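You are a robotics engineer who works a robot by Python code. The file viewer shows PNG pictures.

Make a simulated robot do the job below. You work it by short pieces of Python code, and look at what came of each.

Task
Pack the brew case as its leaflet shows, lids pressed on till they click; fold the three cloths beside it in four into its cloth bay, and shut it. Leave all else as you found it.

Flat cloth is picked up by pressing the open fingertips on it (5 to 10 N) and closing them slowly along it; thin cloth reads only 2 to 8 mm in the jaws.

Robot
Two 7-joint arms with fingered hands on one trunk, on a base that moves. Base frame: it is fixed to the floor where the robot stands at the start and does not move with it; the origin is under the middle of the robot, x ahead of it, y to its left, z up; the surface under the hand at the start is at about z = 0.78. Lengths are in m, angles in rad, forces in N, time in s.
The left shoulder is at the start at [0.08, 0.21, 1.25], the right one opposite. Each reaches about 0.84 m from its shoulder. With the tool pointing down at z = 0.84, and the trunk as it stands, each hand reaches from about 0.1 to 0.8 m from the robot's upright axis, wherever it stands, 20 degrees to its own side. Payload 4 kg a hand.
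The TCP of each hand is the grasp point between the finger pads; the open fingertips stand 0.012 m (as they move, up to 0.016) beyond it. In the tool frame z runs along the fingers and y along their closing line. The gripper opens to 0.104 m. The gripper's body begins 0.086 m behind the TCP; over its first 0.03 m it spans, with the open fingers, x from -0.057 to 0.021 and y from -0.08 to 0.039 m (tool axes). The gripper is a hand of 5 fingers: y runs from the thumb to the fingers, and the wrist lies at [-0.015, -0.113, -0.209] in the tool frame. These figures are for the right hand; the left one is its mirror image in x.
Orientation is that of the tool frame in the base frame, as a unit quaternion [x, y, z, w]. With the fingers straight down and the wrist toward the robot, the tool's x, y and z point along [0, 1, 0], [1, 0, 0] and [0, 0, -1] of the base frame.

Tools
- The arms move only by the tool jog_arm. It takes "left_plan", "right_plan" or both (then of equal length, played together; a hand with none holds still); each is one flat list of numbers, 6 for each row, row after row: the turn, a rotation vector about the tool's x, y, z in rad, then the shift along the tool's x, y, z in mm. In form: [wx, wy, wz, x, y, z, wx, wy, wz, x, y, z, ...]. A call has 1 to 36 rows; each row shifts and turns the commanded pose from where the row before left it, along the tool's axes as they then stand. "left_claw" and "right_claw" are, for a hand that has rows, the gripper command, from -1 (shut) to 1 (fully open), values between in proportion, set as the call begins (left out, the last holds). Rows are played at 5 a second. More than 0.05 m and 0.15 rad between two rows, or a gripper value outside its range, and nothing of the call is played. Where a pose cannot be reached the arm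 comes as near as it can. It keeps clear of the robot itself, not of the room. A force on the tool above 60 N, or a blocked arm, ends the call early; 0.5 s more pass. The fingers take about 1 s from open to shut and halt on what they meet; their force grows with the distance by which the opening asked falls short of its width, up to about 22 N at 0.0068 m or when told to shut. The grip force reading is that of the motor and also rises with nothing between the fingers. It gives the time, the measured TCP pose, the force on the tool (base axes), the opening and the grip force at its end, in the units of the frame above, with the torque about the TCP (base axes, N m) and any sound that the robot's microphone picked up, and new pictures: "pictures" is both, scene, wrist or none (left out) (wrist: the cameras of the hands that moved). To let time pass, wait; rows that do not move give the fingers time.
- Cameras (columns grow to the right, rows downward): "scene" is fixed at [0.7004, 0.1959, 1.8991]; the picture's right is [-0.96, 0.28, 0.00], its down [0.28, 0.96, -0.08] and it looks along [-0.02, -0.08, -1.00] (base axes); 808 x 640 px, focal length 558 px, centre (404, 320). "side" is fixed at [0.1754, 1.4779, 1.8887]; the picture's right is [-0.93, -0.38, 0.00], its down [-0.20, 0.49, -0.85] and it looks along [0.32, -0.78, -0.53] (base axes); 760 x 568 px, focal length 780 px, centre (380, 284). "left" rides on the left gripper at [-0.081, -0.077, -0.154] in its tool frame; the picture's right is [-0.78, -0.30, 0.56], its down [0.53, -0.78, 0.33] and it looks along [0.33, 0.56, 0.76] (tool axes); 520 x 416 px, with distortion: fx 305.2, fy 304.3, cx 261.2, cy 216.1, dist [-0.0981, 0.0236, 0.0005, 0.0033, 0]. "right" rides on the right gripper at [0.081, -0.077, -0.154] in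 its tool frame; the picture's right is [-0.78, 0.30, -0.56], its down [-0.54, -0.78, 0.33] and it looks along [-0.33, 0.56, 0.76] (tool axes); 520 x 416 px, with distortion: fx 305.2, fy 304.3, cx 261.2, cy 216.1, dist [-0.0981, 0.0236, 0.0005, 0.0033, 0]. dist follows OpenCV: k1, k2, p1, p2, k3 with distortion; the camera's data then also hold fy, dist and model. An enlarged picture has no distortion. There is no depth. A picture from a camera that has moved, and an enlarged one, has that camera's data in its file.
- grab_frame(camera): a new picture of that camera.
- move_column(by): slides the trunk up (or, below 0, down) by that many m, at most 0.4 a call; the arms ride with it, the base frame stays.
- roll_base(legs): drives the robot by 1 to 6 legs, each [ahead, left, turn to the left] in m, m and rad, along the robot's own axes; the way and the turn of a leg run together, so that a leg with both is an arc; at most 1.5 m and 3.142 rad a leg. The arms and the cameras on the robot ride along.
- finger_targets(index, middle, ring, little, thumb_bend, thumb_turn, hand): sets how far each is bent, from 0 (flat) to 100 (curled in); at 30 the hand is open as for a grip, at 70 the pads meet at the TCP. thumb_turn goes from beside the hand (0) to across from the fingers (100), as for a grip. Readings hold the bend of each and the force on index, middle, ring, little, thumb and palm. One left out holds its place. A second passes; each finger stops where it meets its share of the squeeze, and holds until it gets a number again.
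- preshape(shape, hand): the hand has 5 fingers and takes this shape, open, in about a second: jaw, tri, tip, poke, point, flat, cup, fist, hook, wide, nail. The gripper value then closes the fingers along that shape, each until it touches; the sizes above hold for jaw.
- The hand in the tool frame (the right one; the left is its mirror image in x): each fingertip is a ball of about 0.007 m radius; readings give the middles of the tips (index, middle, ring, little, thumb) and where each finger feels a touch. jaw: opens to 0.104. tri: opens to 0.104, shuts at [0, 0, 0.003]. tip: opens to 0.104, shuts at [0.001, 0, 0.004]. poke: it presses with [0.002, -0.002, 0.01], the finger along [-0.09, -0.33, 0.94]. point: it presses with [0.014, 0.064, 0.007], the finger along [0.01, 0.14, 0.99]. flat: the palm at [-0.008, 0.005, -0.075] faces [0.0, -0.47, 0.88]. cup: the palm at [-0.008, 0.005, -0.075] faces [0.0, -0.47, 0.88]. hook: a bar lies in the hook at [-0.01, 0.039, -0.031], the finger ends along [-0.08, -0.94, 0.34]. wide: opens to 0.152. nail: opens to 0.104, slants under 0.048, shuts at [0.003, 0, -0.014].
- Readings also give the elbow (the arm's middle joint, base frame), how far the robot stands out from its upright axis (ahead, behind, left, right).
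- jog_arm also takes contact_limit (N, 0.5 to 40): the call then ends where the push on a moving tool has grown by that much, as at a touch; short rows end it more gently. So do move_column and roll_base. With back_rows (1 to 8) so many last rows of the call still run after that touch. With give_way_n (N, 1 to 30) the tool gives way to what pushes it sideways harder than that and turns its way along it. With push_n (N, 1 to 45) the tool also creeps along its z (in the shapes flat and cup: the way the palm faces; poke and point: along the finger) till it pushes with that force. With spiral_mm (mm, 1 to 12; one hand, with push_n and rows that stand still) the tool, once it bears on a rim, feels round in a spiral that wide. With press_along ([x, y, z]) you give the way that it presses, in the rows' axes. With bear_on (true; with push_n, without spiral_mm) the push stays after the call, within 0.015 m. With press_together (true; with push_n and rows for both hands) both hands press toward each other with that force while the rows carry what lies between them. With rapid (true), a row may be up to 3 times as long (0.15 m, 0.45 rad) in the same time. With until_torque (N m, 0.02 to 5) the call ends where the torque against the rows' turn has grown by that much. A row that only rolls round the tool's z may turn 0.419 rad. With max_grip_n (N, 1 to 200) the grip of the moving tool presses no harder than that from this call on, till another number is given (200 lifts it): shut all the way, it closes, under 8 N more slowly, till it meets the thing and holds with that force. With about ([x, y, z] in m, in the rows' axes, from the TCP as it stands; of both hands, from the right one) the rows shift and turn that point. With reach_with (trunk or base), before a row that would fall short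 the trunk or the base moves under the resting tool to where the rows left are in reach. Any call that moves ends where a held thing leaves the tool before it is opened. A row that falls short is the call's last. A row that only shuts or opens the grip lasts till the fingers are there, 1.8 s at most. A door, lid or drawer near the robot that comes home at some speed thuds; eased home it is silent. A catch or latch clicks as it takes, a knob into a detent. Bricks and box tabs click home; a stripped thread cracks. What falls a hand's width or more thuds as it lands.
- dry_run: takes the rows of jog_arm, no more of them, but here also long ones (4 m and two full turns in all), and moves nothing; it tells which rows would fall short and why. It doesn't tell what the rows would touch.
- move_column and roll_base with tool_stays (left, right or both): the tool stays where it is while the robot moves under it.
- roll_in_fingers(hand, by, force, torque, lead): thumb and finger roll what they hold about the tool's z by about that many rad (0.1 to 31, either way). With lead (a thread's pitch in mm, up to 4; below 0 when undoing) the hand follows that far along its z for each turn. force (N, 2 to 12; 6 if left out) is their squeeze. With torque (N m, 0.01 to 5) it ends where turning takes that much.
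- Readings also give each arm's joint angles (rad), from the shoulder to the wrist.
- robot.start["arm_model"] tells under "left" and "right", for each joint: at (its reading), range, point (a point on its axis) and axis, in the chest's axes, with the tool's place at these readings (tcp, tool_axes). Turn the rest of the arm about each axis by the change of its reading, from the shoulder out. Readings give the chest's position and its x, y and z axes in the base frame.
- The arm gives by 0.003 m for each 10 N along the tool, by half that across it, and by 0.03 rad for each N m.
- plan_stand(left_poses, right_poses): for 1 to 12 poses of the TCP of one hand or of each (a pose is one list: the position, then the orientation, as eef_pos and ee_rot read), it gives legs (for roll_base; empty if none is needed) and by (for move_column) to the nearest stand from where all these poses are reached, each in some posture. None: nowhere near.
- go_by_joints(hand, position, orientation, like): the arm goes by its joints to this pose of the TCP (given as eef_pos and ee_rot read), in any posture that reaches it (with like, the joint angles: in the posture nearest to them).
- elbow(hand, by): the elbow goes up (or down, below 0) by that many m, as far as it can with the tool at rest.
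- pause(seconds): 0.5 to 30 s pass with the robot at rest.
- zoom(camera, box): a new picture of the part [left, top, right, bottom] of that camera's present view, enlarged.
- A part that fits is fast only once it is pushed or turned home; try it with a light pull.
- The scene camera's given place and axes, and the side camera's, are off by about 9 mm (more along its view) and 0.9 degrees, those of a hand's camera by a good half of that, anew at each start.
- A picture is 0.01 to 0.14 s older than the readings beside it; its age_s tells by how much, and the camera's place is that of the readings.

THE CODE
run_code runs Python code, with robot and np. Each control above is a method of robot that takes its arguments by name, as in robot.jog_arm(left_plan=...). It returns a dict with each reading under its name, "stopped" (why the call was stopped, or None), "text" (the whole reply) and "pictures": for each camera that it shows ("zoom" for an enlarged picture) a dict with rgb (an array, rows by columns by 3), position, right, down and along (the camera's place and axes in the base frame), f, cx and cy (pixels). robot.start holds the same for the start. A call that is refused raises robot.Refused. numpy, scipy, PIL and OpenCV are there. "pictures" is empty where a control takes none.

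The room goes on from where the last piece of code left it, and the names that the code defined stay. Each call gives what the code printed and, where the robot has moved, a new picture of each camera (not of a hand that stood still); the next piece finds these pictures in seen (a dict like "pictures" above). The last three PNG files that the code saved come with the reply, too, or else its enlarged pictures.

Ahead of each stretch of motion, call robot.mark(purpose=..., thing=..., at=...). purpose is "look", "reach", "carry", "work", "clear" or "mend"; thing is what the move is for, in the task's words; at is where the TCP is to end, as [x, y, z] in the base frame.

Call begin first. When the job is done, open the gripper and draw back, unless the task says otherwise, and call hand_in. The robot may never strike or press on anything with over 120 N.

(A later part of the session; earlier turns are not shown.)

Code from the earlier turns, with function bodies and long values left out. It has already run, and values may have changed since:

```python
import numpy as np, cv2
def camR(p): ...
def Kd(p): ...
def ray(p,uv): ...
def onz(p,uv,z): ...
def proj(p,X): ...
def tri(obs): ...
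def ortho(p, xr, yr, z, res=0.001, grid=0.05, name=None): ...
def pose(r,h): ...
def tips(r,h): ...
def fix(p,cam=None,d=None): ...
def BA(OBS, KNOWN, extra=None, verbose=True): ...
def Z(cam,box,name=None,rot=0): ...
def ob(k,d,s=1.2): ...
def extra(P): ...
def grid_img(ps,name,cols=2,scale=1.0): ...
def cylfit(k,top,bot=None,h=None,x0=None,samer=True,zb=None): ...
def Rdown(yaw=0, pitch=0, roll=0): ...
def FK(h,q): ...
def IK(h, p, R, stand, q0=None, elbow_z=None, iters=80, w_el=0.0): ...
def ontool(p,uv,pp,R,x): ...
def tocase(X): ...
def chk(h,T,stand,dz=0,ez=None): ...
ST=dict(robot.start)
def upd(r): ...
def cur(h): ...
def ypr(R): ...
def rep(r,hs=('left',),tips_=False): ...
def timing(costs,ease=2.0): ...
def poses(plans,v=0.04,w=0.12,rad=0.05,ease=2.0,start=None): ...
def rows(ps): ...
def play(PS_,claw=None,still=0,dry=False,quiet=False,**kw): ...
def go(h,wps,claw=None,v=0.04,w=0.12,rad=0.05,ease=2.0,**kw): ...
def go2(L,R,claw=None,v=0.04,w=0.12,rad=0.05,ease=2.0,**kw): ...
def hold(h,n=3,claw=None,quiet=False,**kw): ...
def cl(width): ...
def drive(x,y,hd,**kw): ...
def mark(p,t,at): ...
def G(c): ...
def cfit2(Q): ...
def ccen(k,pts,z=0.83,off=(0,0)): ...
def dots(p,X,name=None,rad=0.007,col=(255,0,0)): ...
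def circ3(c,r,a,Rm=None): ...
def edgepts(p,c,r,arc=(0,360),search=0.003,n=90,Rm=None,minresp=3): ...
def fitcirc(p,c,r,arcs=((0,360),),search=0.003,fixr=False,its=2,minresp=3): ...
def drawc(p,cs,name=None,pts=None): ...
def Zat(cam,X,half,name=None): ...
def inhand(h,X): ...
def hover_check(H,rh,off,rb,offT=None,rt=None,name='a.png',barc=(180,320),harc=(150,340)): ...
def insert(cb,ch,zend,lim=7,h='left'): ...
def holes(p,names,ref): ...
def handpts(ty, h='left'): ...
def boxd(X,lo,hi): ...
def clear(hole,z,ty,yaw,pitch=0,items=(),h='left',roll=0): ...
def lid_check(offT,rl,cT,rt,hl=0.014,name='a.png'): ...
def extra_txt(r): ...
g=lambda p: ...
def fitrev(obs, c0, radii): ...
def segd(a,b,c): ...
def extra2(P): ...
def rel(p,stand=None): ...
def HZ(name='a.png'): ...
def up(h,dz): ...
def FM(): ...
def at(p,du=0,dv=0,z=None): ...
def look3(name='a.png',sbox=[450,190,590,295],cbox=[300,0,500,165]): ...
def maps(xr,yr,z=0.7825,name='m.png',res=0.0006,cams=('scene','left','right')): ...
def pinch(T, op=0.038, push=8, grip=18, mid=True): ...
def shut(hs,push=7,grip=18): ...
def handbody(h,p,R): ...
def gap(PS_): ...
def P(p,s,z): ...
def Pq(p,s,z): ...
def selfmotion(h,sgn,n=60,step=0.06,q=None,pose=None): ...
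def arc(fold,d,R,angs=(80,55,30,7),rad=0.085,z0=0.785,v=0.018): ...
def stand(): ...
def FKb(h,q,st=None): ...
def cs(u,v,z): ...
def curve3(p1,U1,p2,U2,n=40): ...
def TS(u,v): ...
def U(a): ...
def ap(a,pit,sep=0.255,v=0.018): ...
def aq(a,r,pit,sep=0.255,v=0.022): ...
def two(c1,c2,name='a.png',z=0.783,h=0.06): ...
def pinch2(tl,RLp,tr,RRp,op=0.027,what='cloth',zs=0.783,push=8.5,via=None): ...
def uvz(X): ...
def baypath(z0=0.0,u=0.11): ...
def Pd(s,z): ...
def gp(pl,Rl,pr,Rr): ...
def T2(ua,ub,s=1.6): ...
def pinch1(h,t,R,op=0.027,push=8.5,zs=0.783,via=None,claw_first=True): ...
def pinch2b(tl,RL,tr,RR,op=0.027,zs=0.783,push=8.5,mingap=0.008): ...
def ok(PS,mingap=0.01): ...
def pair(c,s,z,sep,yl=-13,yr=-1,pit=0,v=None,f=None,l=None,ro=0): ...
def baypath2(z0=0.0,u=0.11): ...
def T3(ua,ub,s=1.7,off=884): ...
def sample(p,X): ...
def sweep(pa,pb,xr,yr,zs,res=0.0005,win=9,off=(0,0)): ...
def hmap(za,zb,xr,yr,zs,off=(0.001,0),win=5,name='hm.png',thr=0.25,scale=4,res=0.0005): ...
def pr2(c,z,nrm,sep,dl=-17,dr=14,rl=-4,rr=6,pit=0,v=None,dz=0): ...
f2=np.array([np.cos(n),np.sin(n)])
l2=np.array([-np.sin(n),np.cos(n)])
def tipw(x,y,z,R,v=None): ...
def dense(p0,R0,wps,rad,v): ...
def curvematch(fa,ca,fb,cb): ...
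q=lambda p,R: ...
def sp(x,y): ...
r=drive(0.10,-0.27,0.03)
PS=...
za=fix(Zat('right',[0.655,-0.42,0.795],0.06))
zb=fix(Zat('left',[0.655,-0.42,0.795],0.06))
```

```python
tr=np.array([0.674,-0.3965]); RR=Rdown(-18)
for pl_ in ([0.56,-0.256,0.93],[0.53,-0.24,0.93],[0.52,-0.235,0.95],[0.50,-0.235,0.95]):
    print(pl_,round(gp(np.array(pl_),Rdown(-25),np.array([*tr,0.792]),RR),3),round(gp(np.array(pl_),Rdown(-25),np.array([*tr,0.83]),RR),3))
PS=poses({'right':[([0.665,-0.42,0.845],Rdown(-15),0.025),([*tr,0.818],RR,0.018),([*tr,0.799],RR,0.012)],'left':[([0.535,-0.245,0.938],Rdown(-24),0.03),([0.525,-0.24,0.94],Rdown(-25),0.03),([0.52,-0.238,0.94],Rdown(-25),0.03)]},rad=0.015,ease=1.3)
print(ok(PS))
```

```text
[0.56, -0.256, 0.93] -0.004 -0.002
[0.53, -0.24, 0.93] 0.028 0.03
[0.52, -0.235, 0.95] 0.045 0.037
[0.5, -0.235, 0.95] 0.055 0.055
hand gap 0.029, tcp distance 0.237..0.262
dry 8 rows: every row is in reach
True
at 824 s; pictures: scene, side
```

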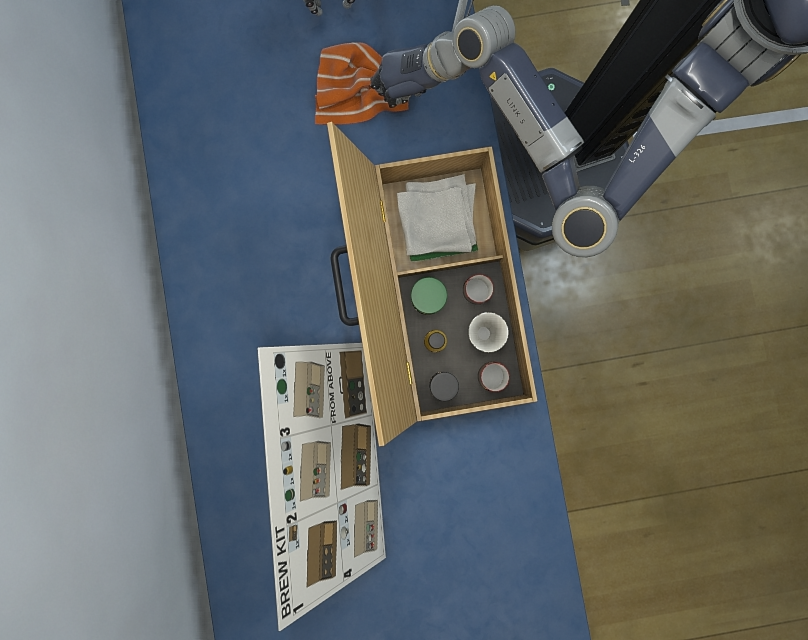

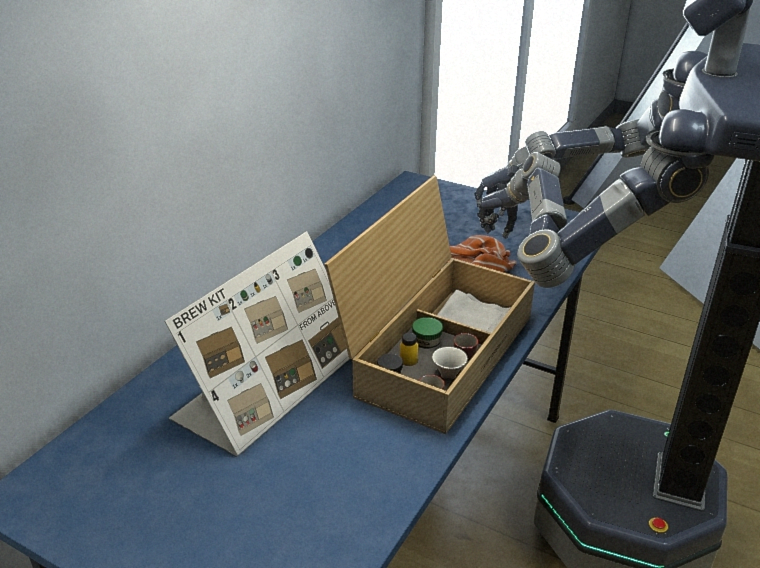

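```python
tr=np.array([0.672,-0.396])
mark('reach','orange cloth',[*tr,0.792])
PS=poses({'right':[([0.665,-0.42,0.845],Rdown(-15),0.025),([*tr,0.818],RR,0.018),([*tr,0.799],RR,0.012)],'left':[([0.535,-0.245,0.938],Rdown(-24),0.03),([0.527,-0.241,0.94],Rdown(-25),0.03),([0.525,-0.24,0.94],Rdown(-25),0.03)]},rad=0.015,ease=1.3)
play(PS,claw={'right':cl(0.028)},max_grip_n=200,quiet=True)
hold('right',6,push_n=8.5,quiet=True)
a1=Z('right',[130,150,370,380])
hold('right',2,claw=cl(0.013),push_n=8.5,quiet=True)
hold('right',3,claw=-1,push_n=6,max_grip_n=18)
grid_img([a1,Z('right',[130,150,370,380]),Z('scene',[305,25,415,135])],'a.png',cols=3,scale=0.8)
```

```text
* left_mean force [-1.28, 3.55, -2.15]
  * right_mean force [-0.76, 0.9, 6.86]
t=829.4 right [ 0.6735 -0.3961  0.7924] ypr [-18.    0.4  -0.2] F [-0.1  0.9  7.1] w 0.0077 g 18.1 ff [0.1, 0.0, 0.1, 0.0, 0.0, 0.0] el [0.361, -0.598, 1.04]
at 829 s; pictures: scene, right, left, side, a.png
```

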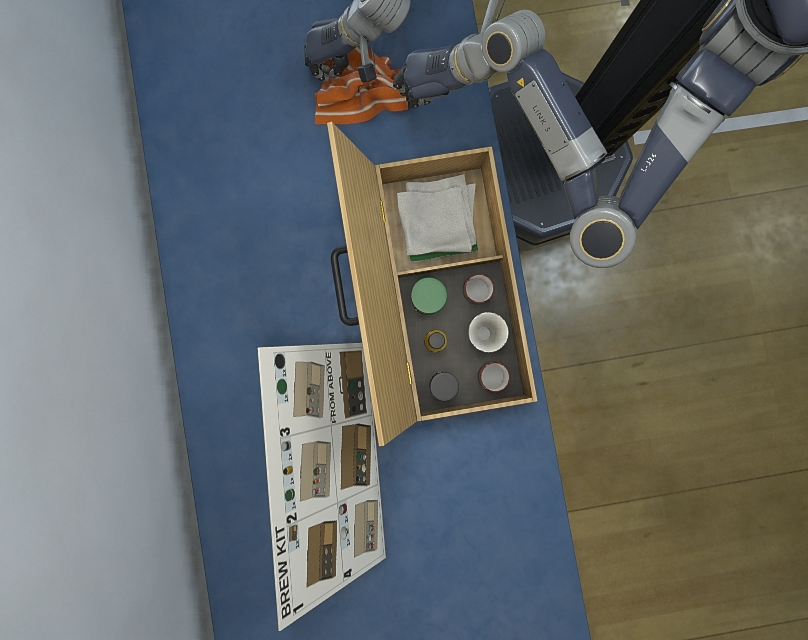

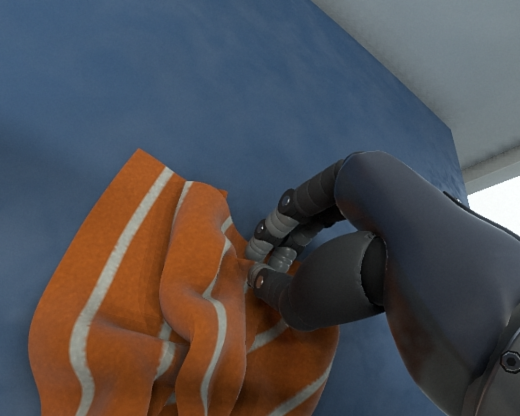

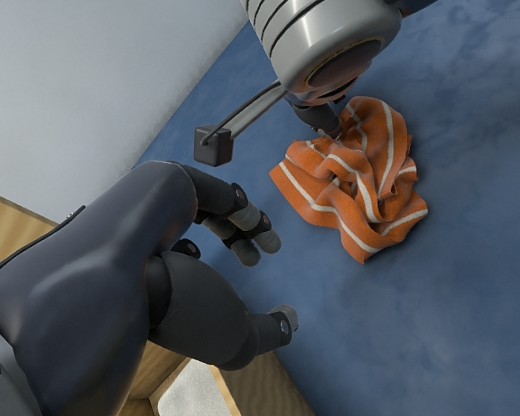

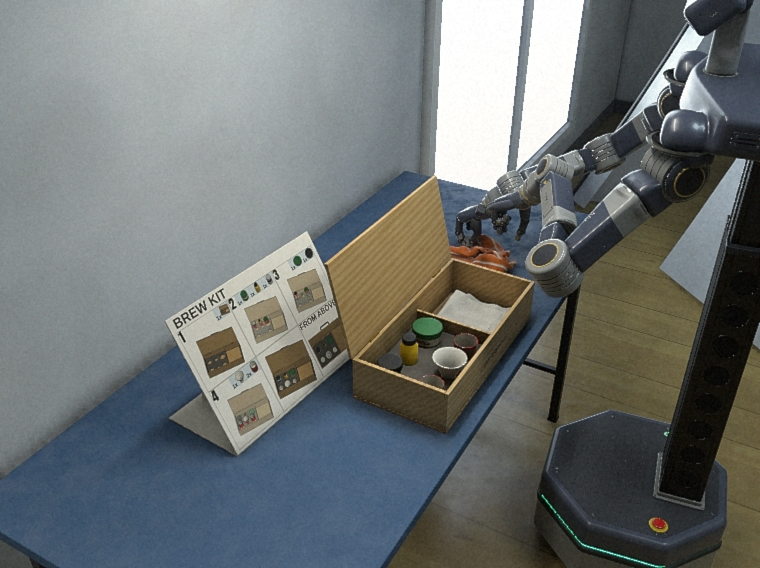

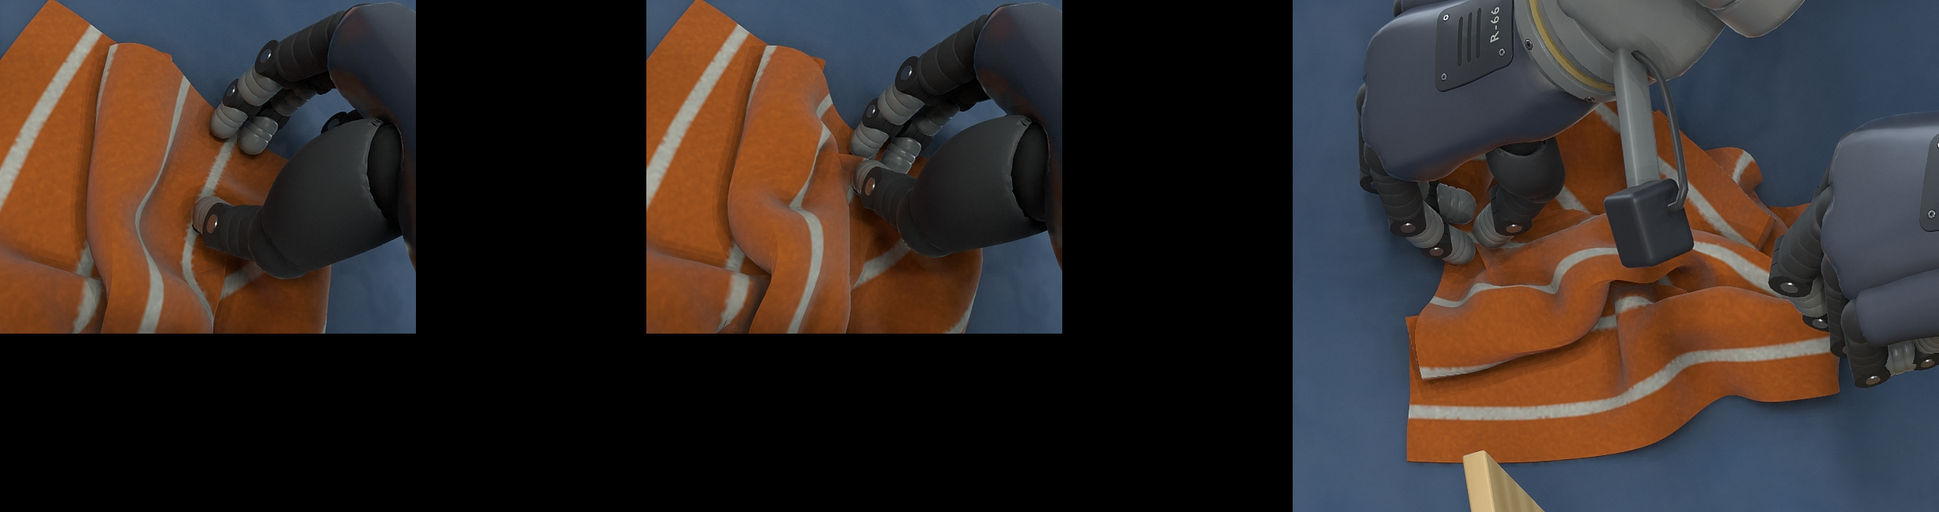

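```python
mark('work','orange cloth',[0.662,-0.476,0.822])
RRh=Rdown(3,0,9)
PS=poses({'right':[([0.672,-0.40,0.822],Rdown(-16),0.012),([0.667,-0.445,0.827],Rdown(-5,0,5),0.014),([0.662,-0.476,0.827],RRh,0.014)],'left':[([0.53,-0.242,0.938],Rdown(-25),0.03),([0.59,-0.258,0.915],Rdown(-26),0.025),([0.665,-0.29,0.865],Rdown(-28,0,-3),0.025)]},rad=0.015,ease=1.3)
if ok(PS,0.008):
    play(PS,claw={'left':cl(0.028)})
    maps((0.6,0.76),(-0.5,-0.27),res=0.0004)
```

```text
hand gap 0.023, tcp distance 0.190..0.262
dry 11 rows: every row is in reach
t=832.7 right [ 0.6608 -0.4756  0.8235] ypr [ 2.5 -0.1  9.1] F [ 0.1  0.  -1.5] w 0.0011 g 18.2 ff [0.0, 0.0, 0.0, 0.1, 0.0, 0.1] el [0.294, -0.686, 1.065]
t=832.7 left [ 0.6655 -0.2906  0.8649] ypr [-28.2   0.   -2.7] F [ 0.   3.7 -1.4] w 0.0253 g 0.0 ff [0.0, 0.0, 0.0, 0.0, 0.0, 0.0] el [0.408, 0.036, 1.085]
   off target right [-1.2  0.4 -3.5]
at 833 s; pictures: scene, right, left, side, m.png
```

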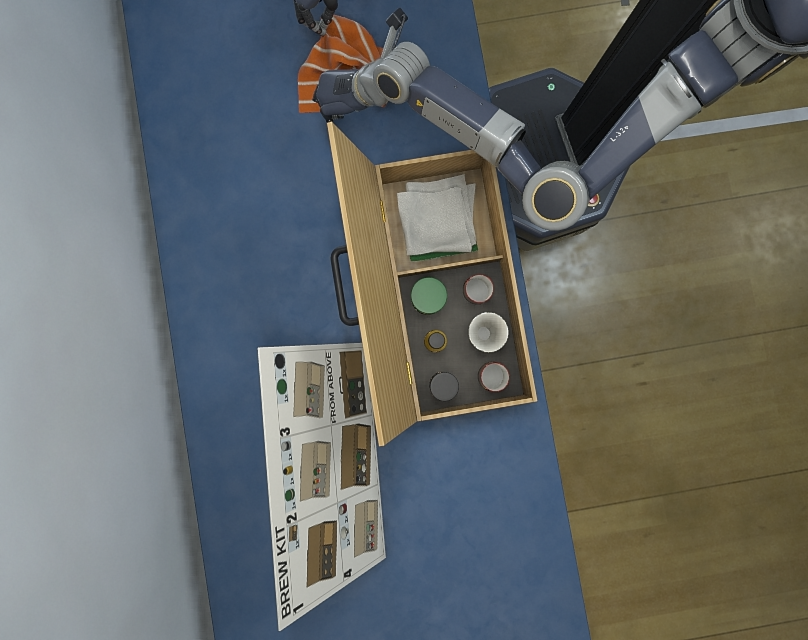

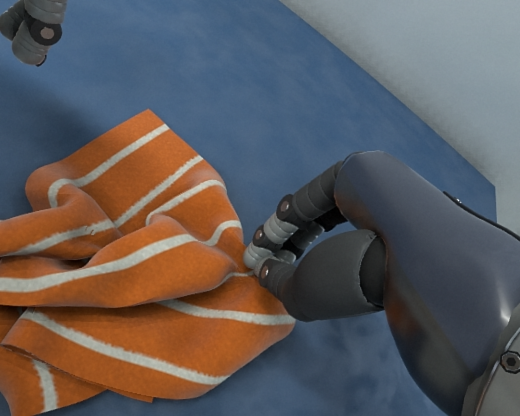

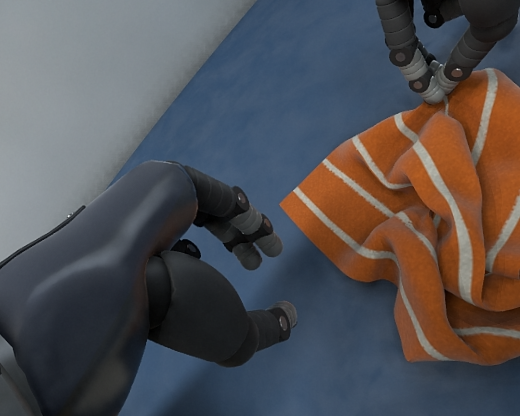

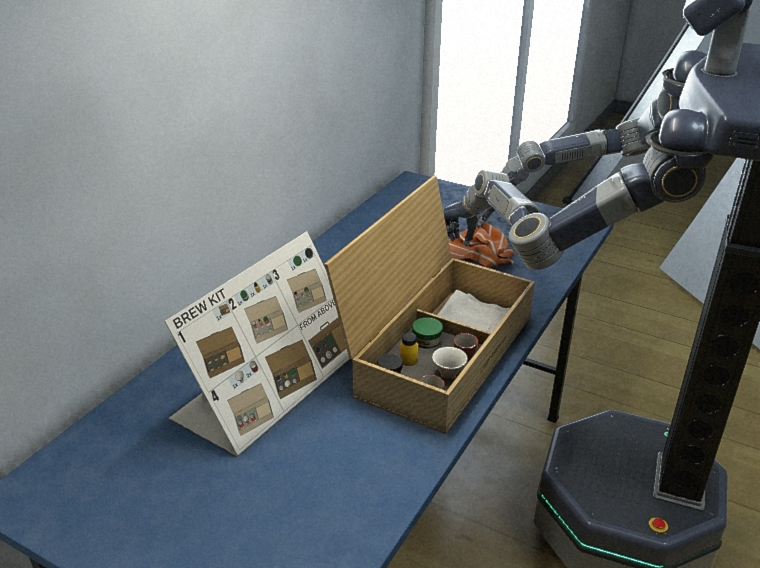

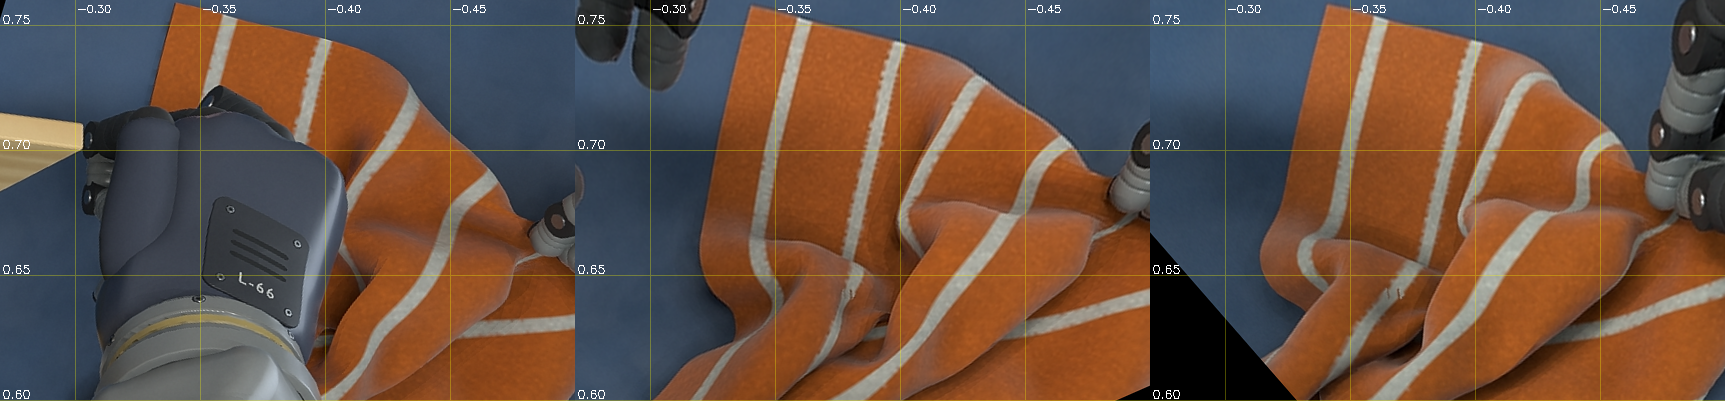

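```python
grid_img([Z('right',[200,200,330,320]),Z('left',[390,40,500,140]),Z('scene',[295,5,355,60])],'a.png',cols=3,scale=0.8)
print(ST['right_fingertips'],ST['right_grip_width'])
tl=np.array([0.7245,-0.3525])
for yl in (-20,-28):
  for yr,rr in ((3,9),(10,12),(15,15),(20,15)):
    print(yl,yr,rr,round(gp(np.array([*tl,0.792]),Rdown(yl),np.array([0.661,-0.478,0.8235]),Rdown(yr,0,rr)),3),round(gp(np.array([*tl,0.825]),Rdown(yl),np.array([0.661,-0.478,0.8235]),Rdown(yr,0,rr)),3))
```

```text
[[0.0077, 0.0041, 0.0028], [-0.0099, 0.0075, 0.0026], [-0.0248, -0.0044, -0.0665], [-0.0369, -0.0064, -0.0715], [0.0, 0.0015, -0.001]] 0.0011
-20 3 9 0.011 -0.004
-20 10 12 0.024 0.011
-20 15 15 0.036 0.024
-20 20 15 0.042 0.031
-28 3 9 0.015 0.001
-28 10 12 0.031 0.019
-28 15 15 0.044 0.033
-28 20 15 0.051 0.041
at 833 s; pictures: a.png
```

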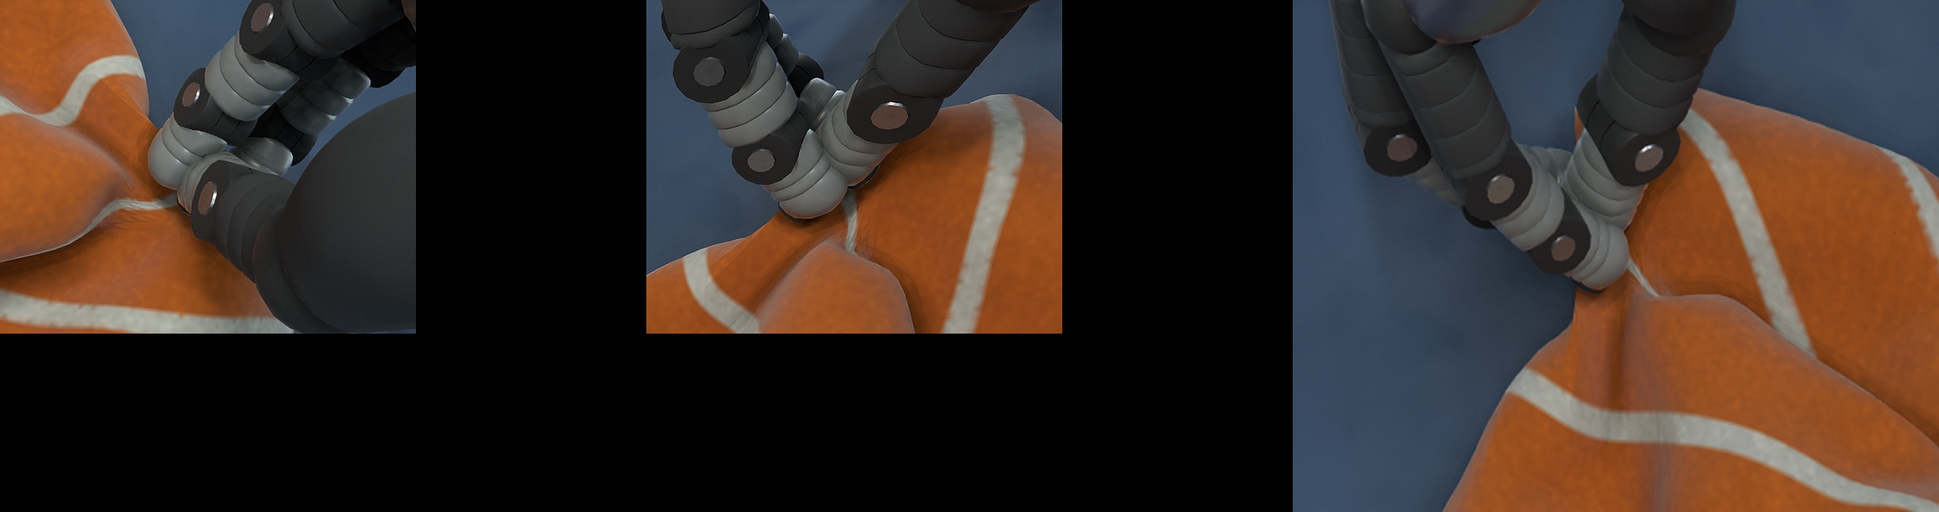

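```python
RL=Rdown(-23); RRh=Rdown(9,0,14)
mark('reach','orange cloth',[*tl,0.792])
PS=poses({'left':[([0.71,-0.335,0.835],Rdown(-26),0.022),([*tl,0.815],RL,0.016),([*tl,0.798],RL,0.012)],'right':[([0.661,-0.477,0.8235],Rdown(8,0,13.5),0.02),([0.661,-0.477,0.8235],RRh,0.02),([0.661,-0.477,0.8235],RRh,0.02)]},rad=0.012,ease=1.3)
if ok(PS,0.008):
    play(PS,claw={'left':cl(0.029)},quiet=True)
    hold('left',6,push_n=8.5,quiet=True)
    a1=Z('left',[150,170,400,400])
    hold('left',2,claw=cl(0.013),push_n=8.5,quiet=True,max_grip_n=200)
    hold('left',3,claw=-1,push_n=6,max_grip_n=18)
    print(ST['right_grip_width'],ST['right_grip_force'])
    grid_img([a1,Z('left',[150,170,400,400]),G('right')],'a.png',cols=3,scale=1.2)
```

```text
hand gap 0.019, tcp distance 0.141..0.190
dry 8 rows: every row is in reach
  * left_mean force [-0.18, 2.71, 6.5]
  * right_mean force [-1.08, 0.98, -1.06]
t=838.5 left [ 0.7257 -0.3544  0.7908] ypr [-22.8   0.1  -0.3] F [-1.1  3.   6.9] w 0.0079 g 17.7 ff [0.0, 0.1, 0.1, 0.1, 0.0, 0.1] el [0.427, -0.0859, 1.09]
0.0011 18.2
at 838 s; pictures: scene, right, left, side, a.png
```

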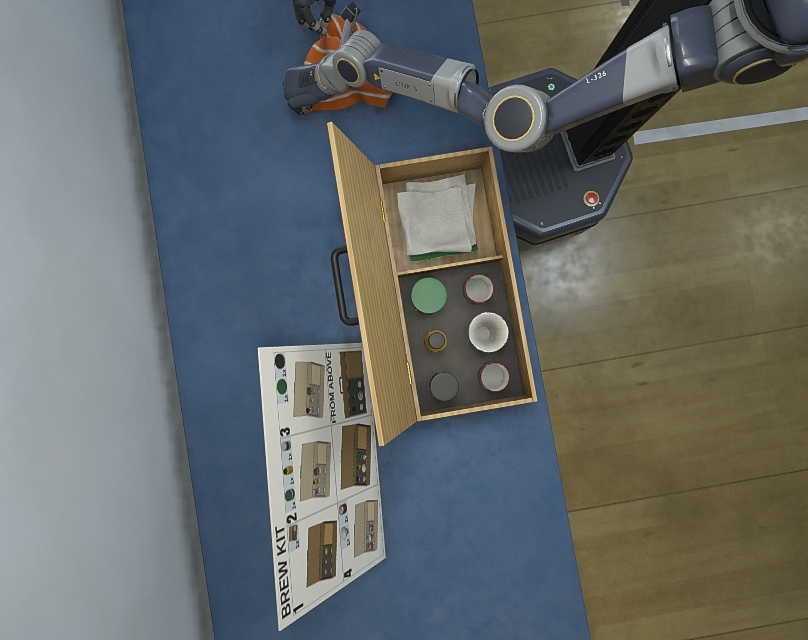

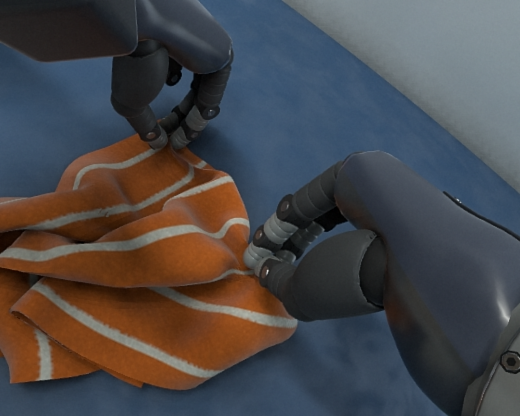

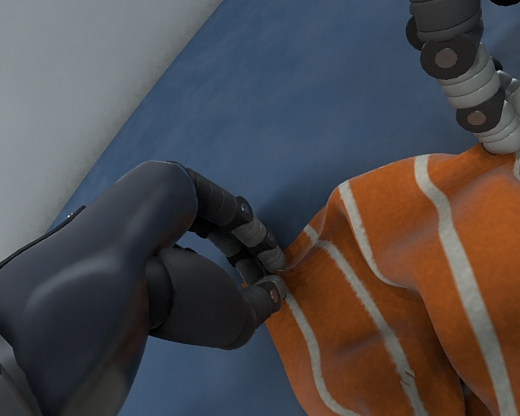

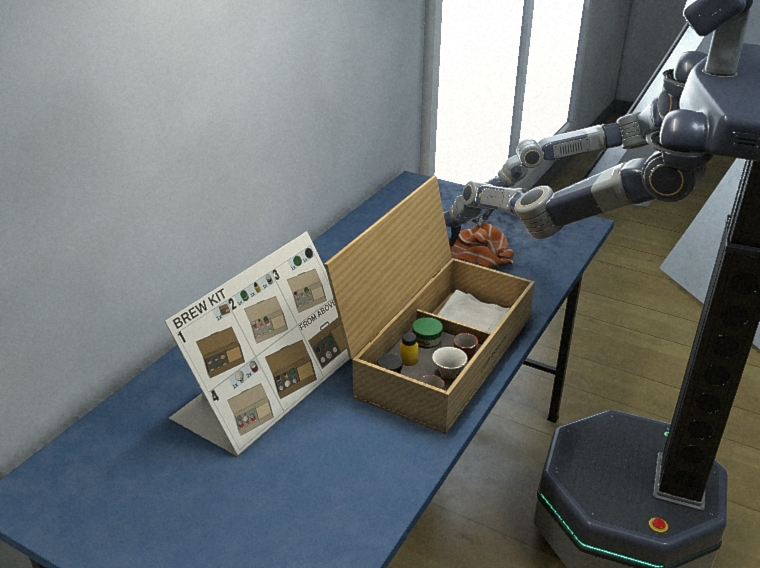

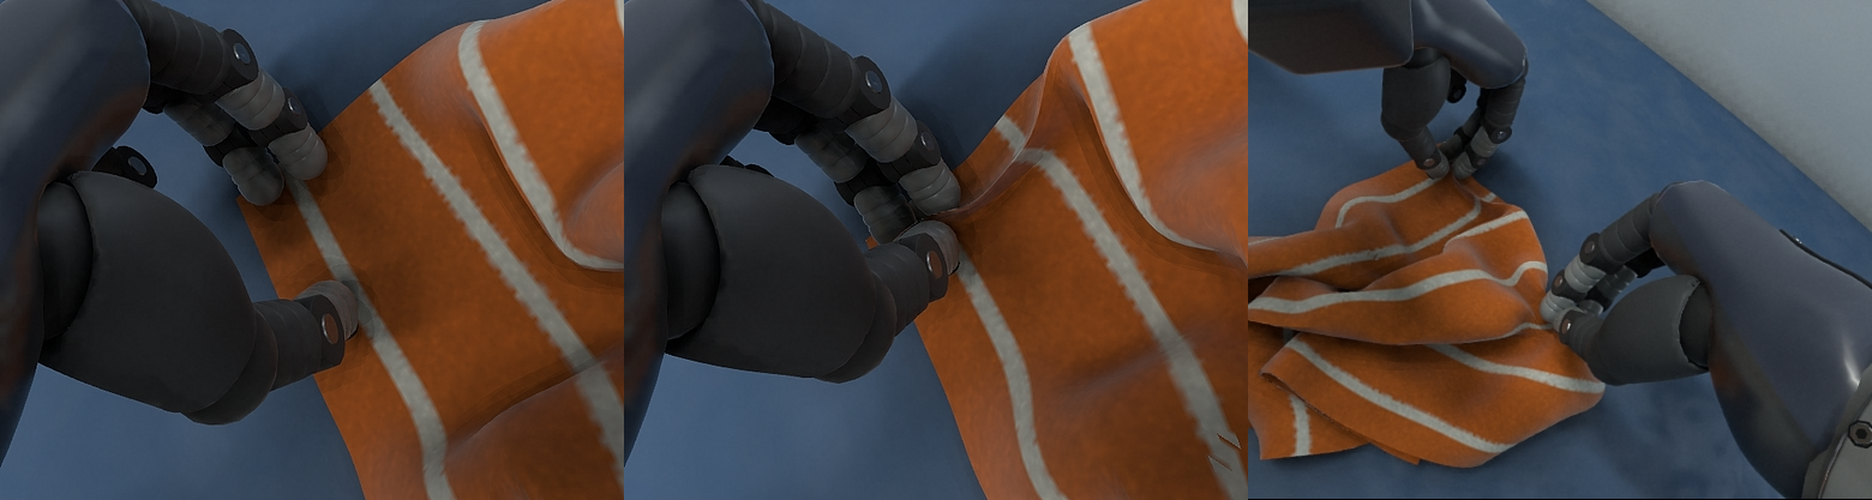

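```python
W=[pr2((0.693,-0.416),0.84,-26,0.148,dl=3,dr=33,rl=-1,rr=12,v=0.014,dz=-0.005),pr2((0.66,-0.43),0.92,-18,0.159,dl=-6,dr=22,rl=-4,rr=9,v=0.022),pr2((0.58,-0.465),1.04,-10,0.161,dl=-12,dr=14,rl=-6,rr=7,v=0.025),pr2((0.44,-0.50),1.08,-7,0.161,dl=-12,dr=12,rl=-7,rr=7,v=0.025)]
PS=poses({'left':[w[0] for w in W],'right':[w[1] for w in W]},rad=0.04,ease=1.5)
if ok(PS,0.006):
    mark('work','orange cloth',list(W[-1][0][0]))
    play(PS,still=2)
    grid_img([G('left'),G('right'),Z('side',[480,110,620,270])],'h.png',cols=3,scale=0.85)
```

```text
hand gap 0.018, tcp distance 0.143..0.161
dry 22 rows: every row is in reach
  * left_mean force [0.45, 1.08, -2.84]
  * right_mean force [-0.29, 0.89, -2.2]
t=843.5 left [ 0.449  -0.4194  1.0769] ypr [-19.1  -0.4  -6.9] F [-0.3  1.7 -2.6] w 0.0062 g 17.6 ff [0.0, 0.0, 0.0, 0.1, 0.0, 0.0] el [0.458, -0.091, 1.159]
t=843.5 right [ 0.4304 -0.5795  1.0802] ypr [ 5.  -0.2  7. ] F [-0.3  0.5 -1.9] w 0.0011 g 17.8 ff [0.1, 0.0, 0.0, 0.0, 0.0, 0.0] el [0.099, -0.726, 1.108]
   off target left [-0.8  0.7 -3.1]
at 843 s; pictures: scene, right, left, side, h.png
```

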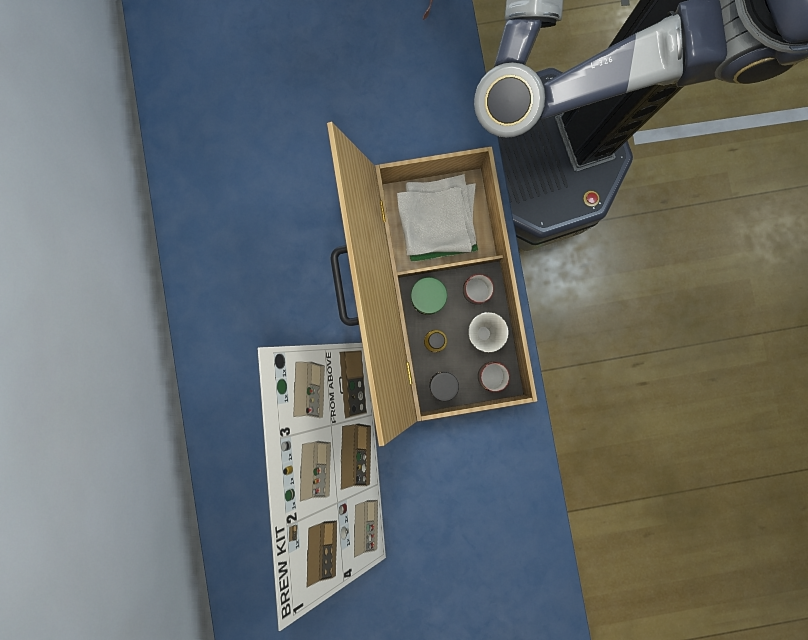

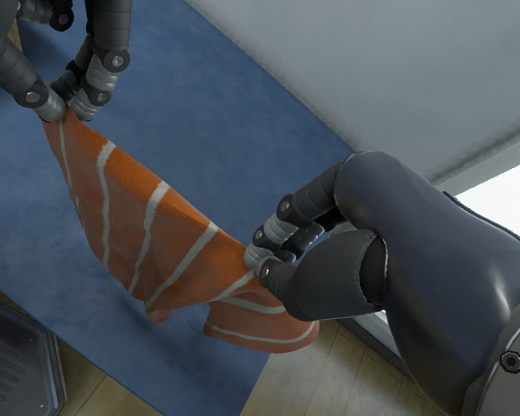

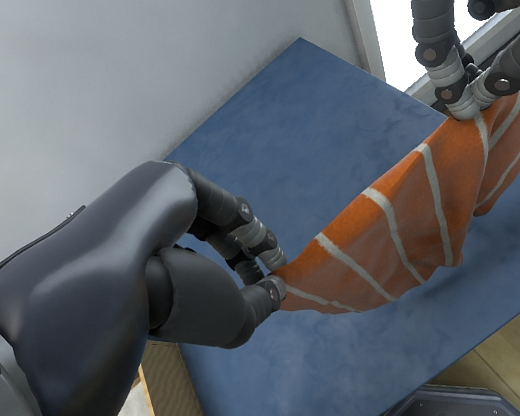

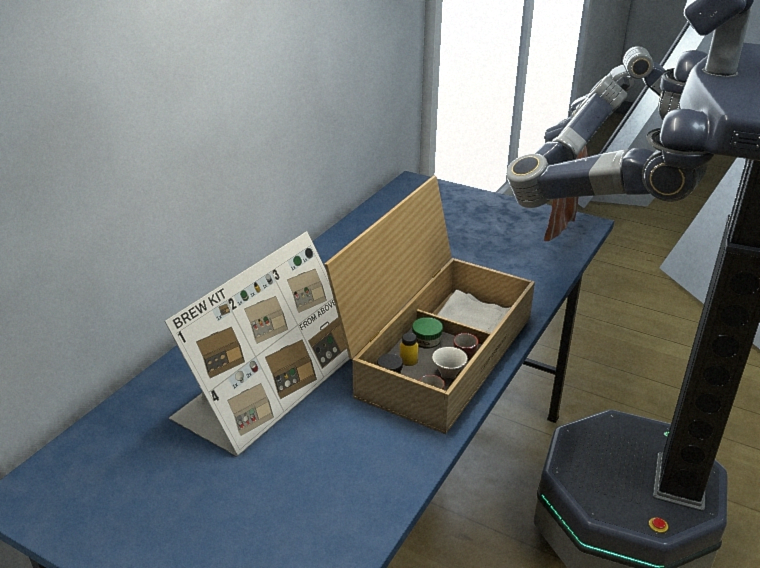

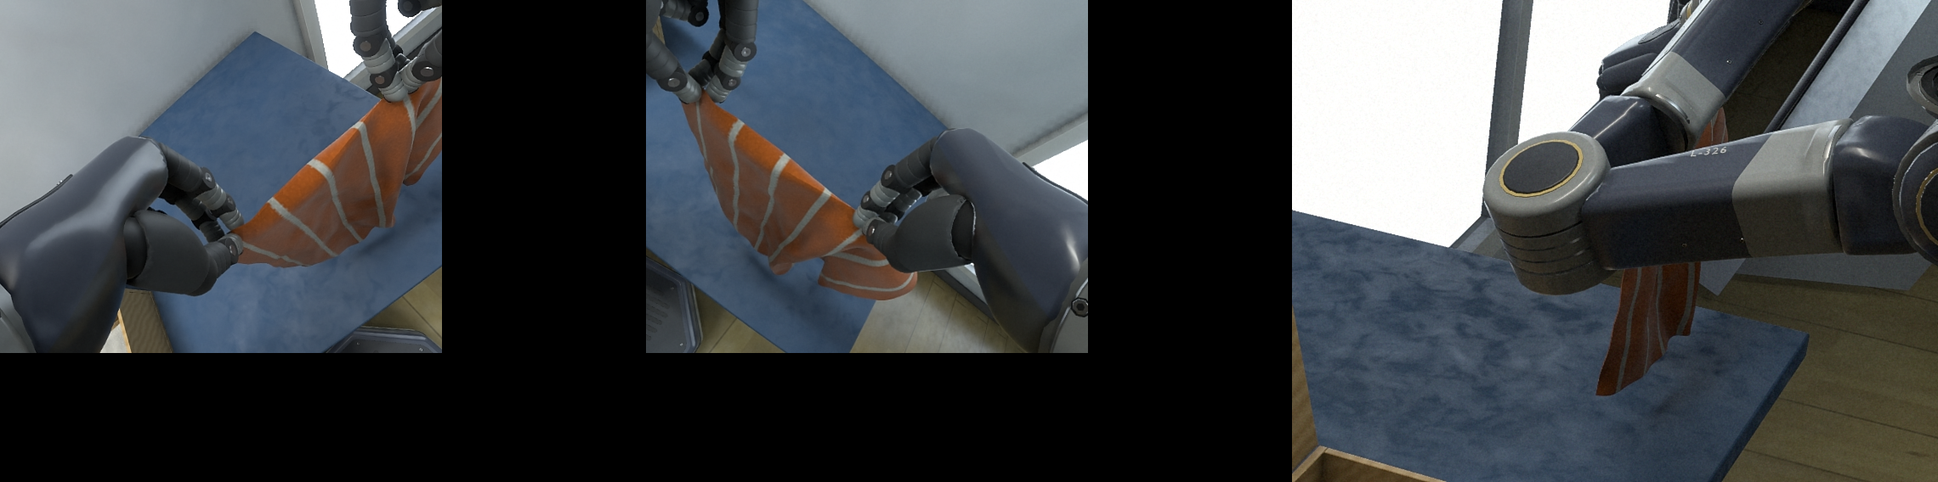

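```python
a=Z('right',[110,220,330,370]); b=Z('left',[370,120,520,320]); c=Z('side',[530,190,595,250])
grid_img([a,b,c['rgb'][:500]],'a.png',cols=3,scale=0.85)
print(tri([(fix(a),np.array([0,0])),(fix(b),np.array([0,0]))]) if 0 else '')
s=Z('scene',[405,0,455,35]); grid_img([a,s],'b.png',scale=1.2)
```

```text
at 847 s; pictures: a.png, b.png
```

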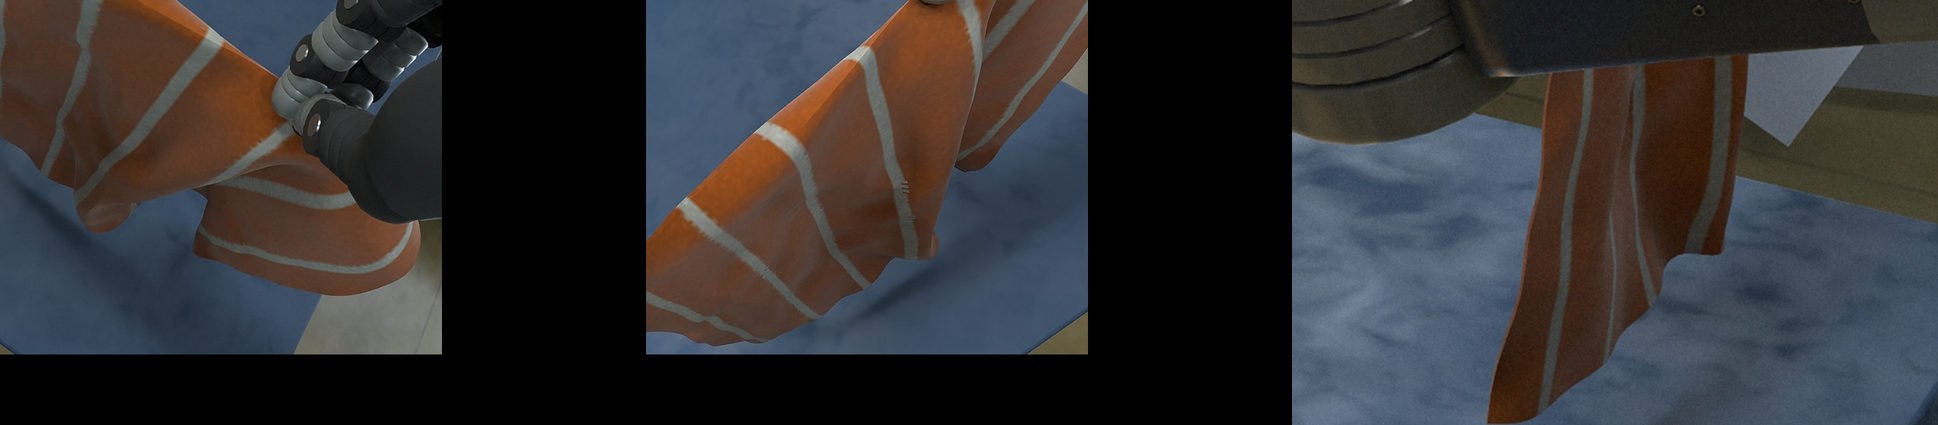

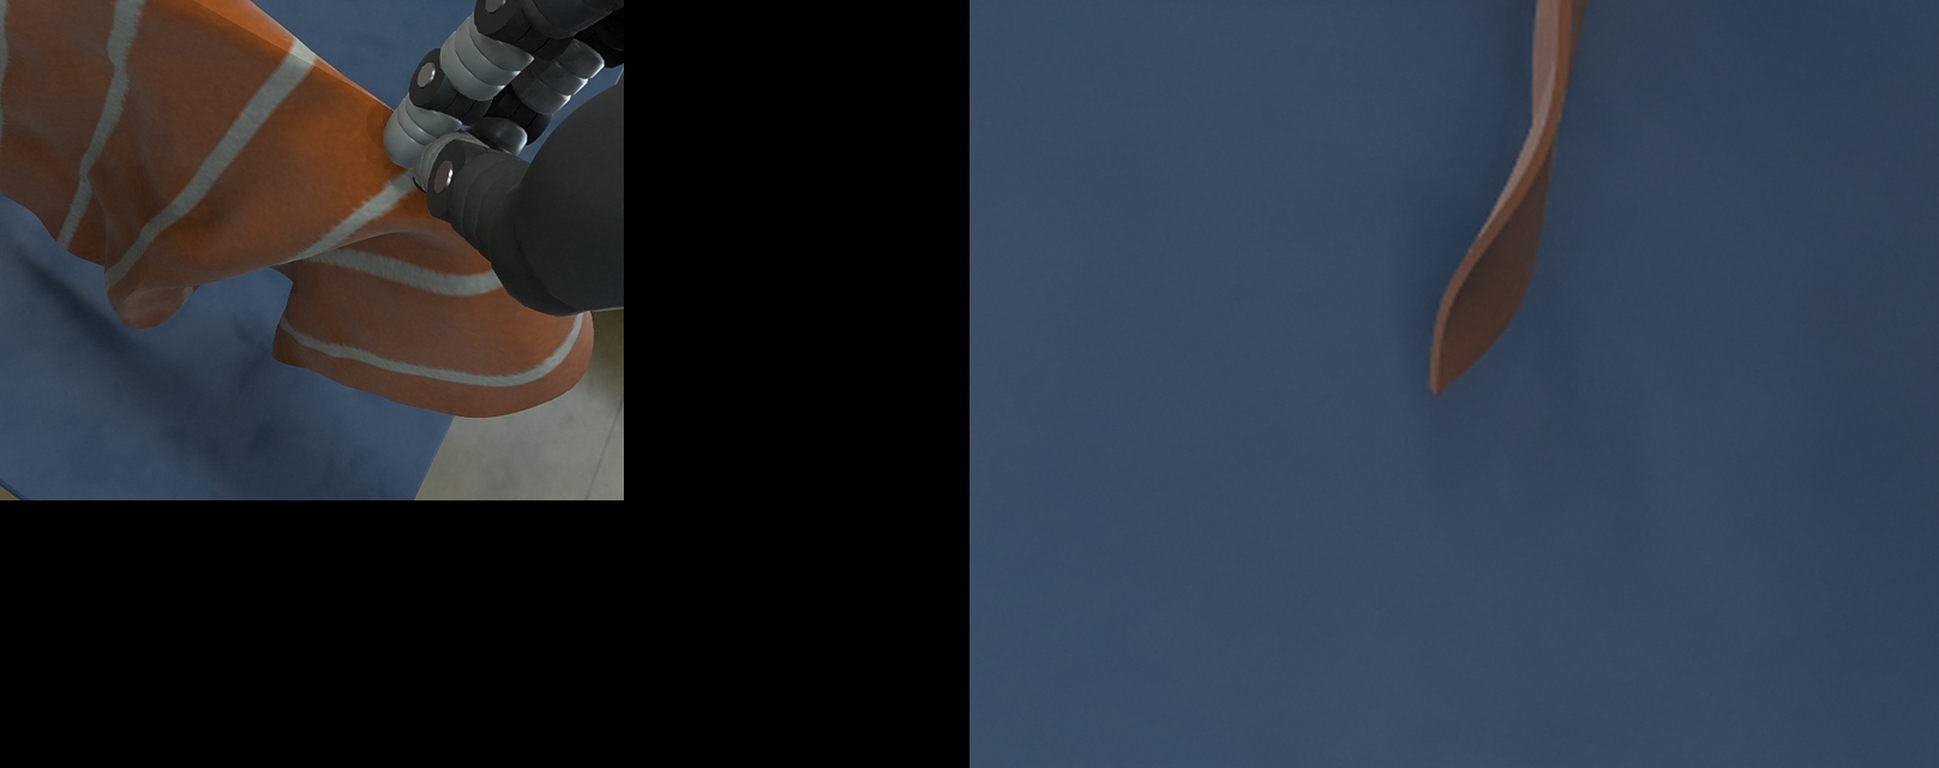

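```python
C=np.array([0.425,-0.455])
W=[pr2(C,1.058,-7,0.161,pit=-5,v=0.018,dl=-11,dr=11,rl=-8,rr=8)]
for s,t,z,pit,ro in [(0.025,0.008,1.034,-8,9),(0.06,0.02,1.012,-8,9),(0.235,0.08,0.84,-5,8.5),(0.265,0.105,0.813,-5,8.5)]:
    W.append(pr2(C+f2*s+l2*t,z,-7,0.161,pit=pit,v=0.018,dl=-11,dr=11,rl=-ro,rr=ro))
PS=poses({'left':[w[0] for w in W],'right':[w[1] for w in W]},rad=0.025,ease=1.5)
print(W[-1][0][0],W[-1][1][0])
if ok(PS,0.006):
    mark('work','orange cloth',list(W[-1][0][0]))
    play(PS)
    pl=G('left');pr=G('right'); grid_img([pl,pr],'h.png',cols=2,scale=1.7)
```

```text
[ 0.7106 -0.3032  0.813 ] [ 0.691 -0.463  0.813]
hand gap 0.016, tcp distance 0.161..0.161
dry 26 rows: every row is in reach
t=852.5 left [ 0.7119 -0.3019  0.8132] ypr [-18.   -4.9  -8.3] F [-0.9  1.8 -1.7] w 0.0059 g 18.5 ff [0.0, 0.0, 0.0, 0.0, 0.0, 0.0] el [0.421, -0.021, 1.082]
t=852.5 right [ 0.6921 -0.4633  0.8134] ypr [ 4.1 -5.1  8.3] F [-2.3  0.5  0.4] w 0.0011 g 18.5 ff [0.0, 0.0, 0.0, 0.1, 0.0, 0.1] el [0.326, -0.642, 1.043]
   off target left [1.3 1.3 0.2]
at 852 s; pictures: scene, right, left, side, h.png
```

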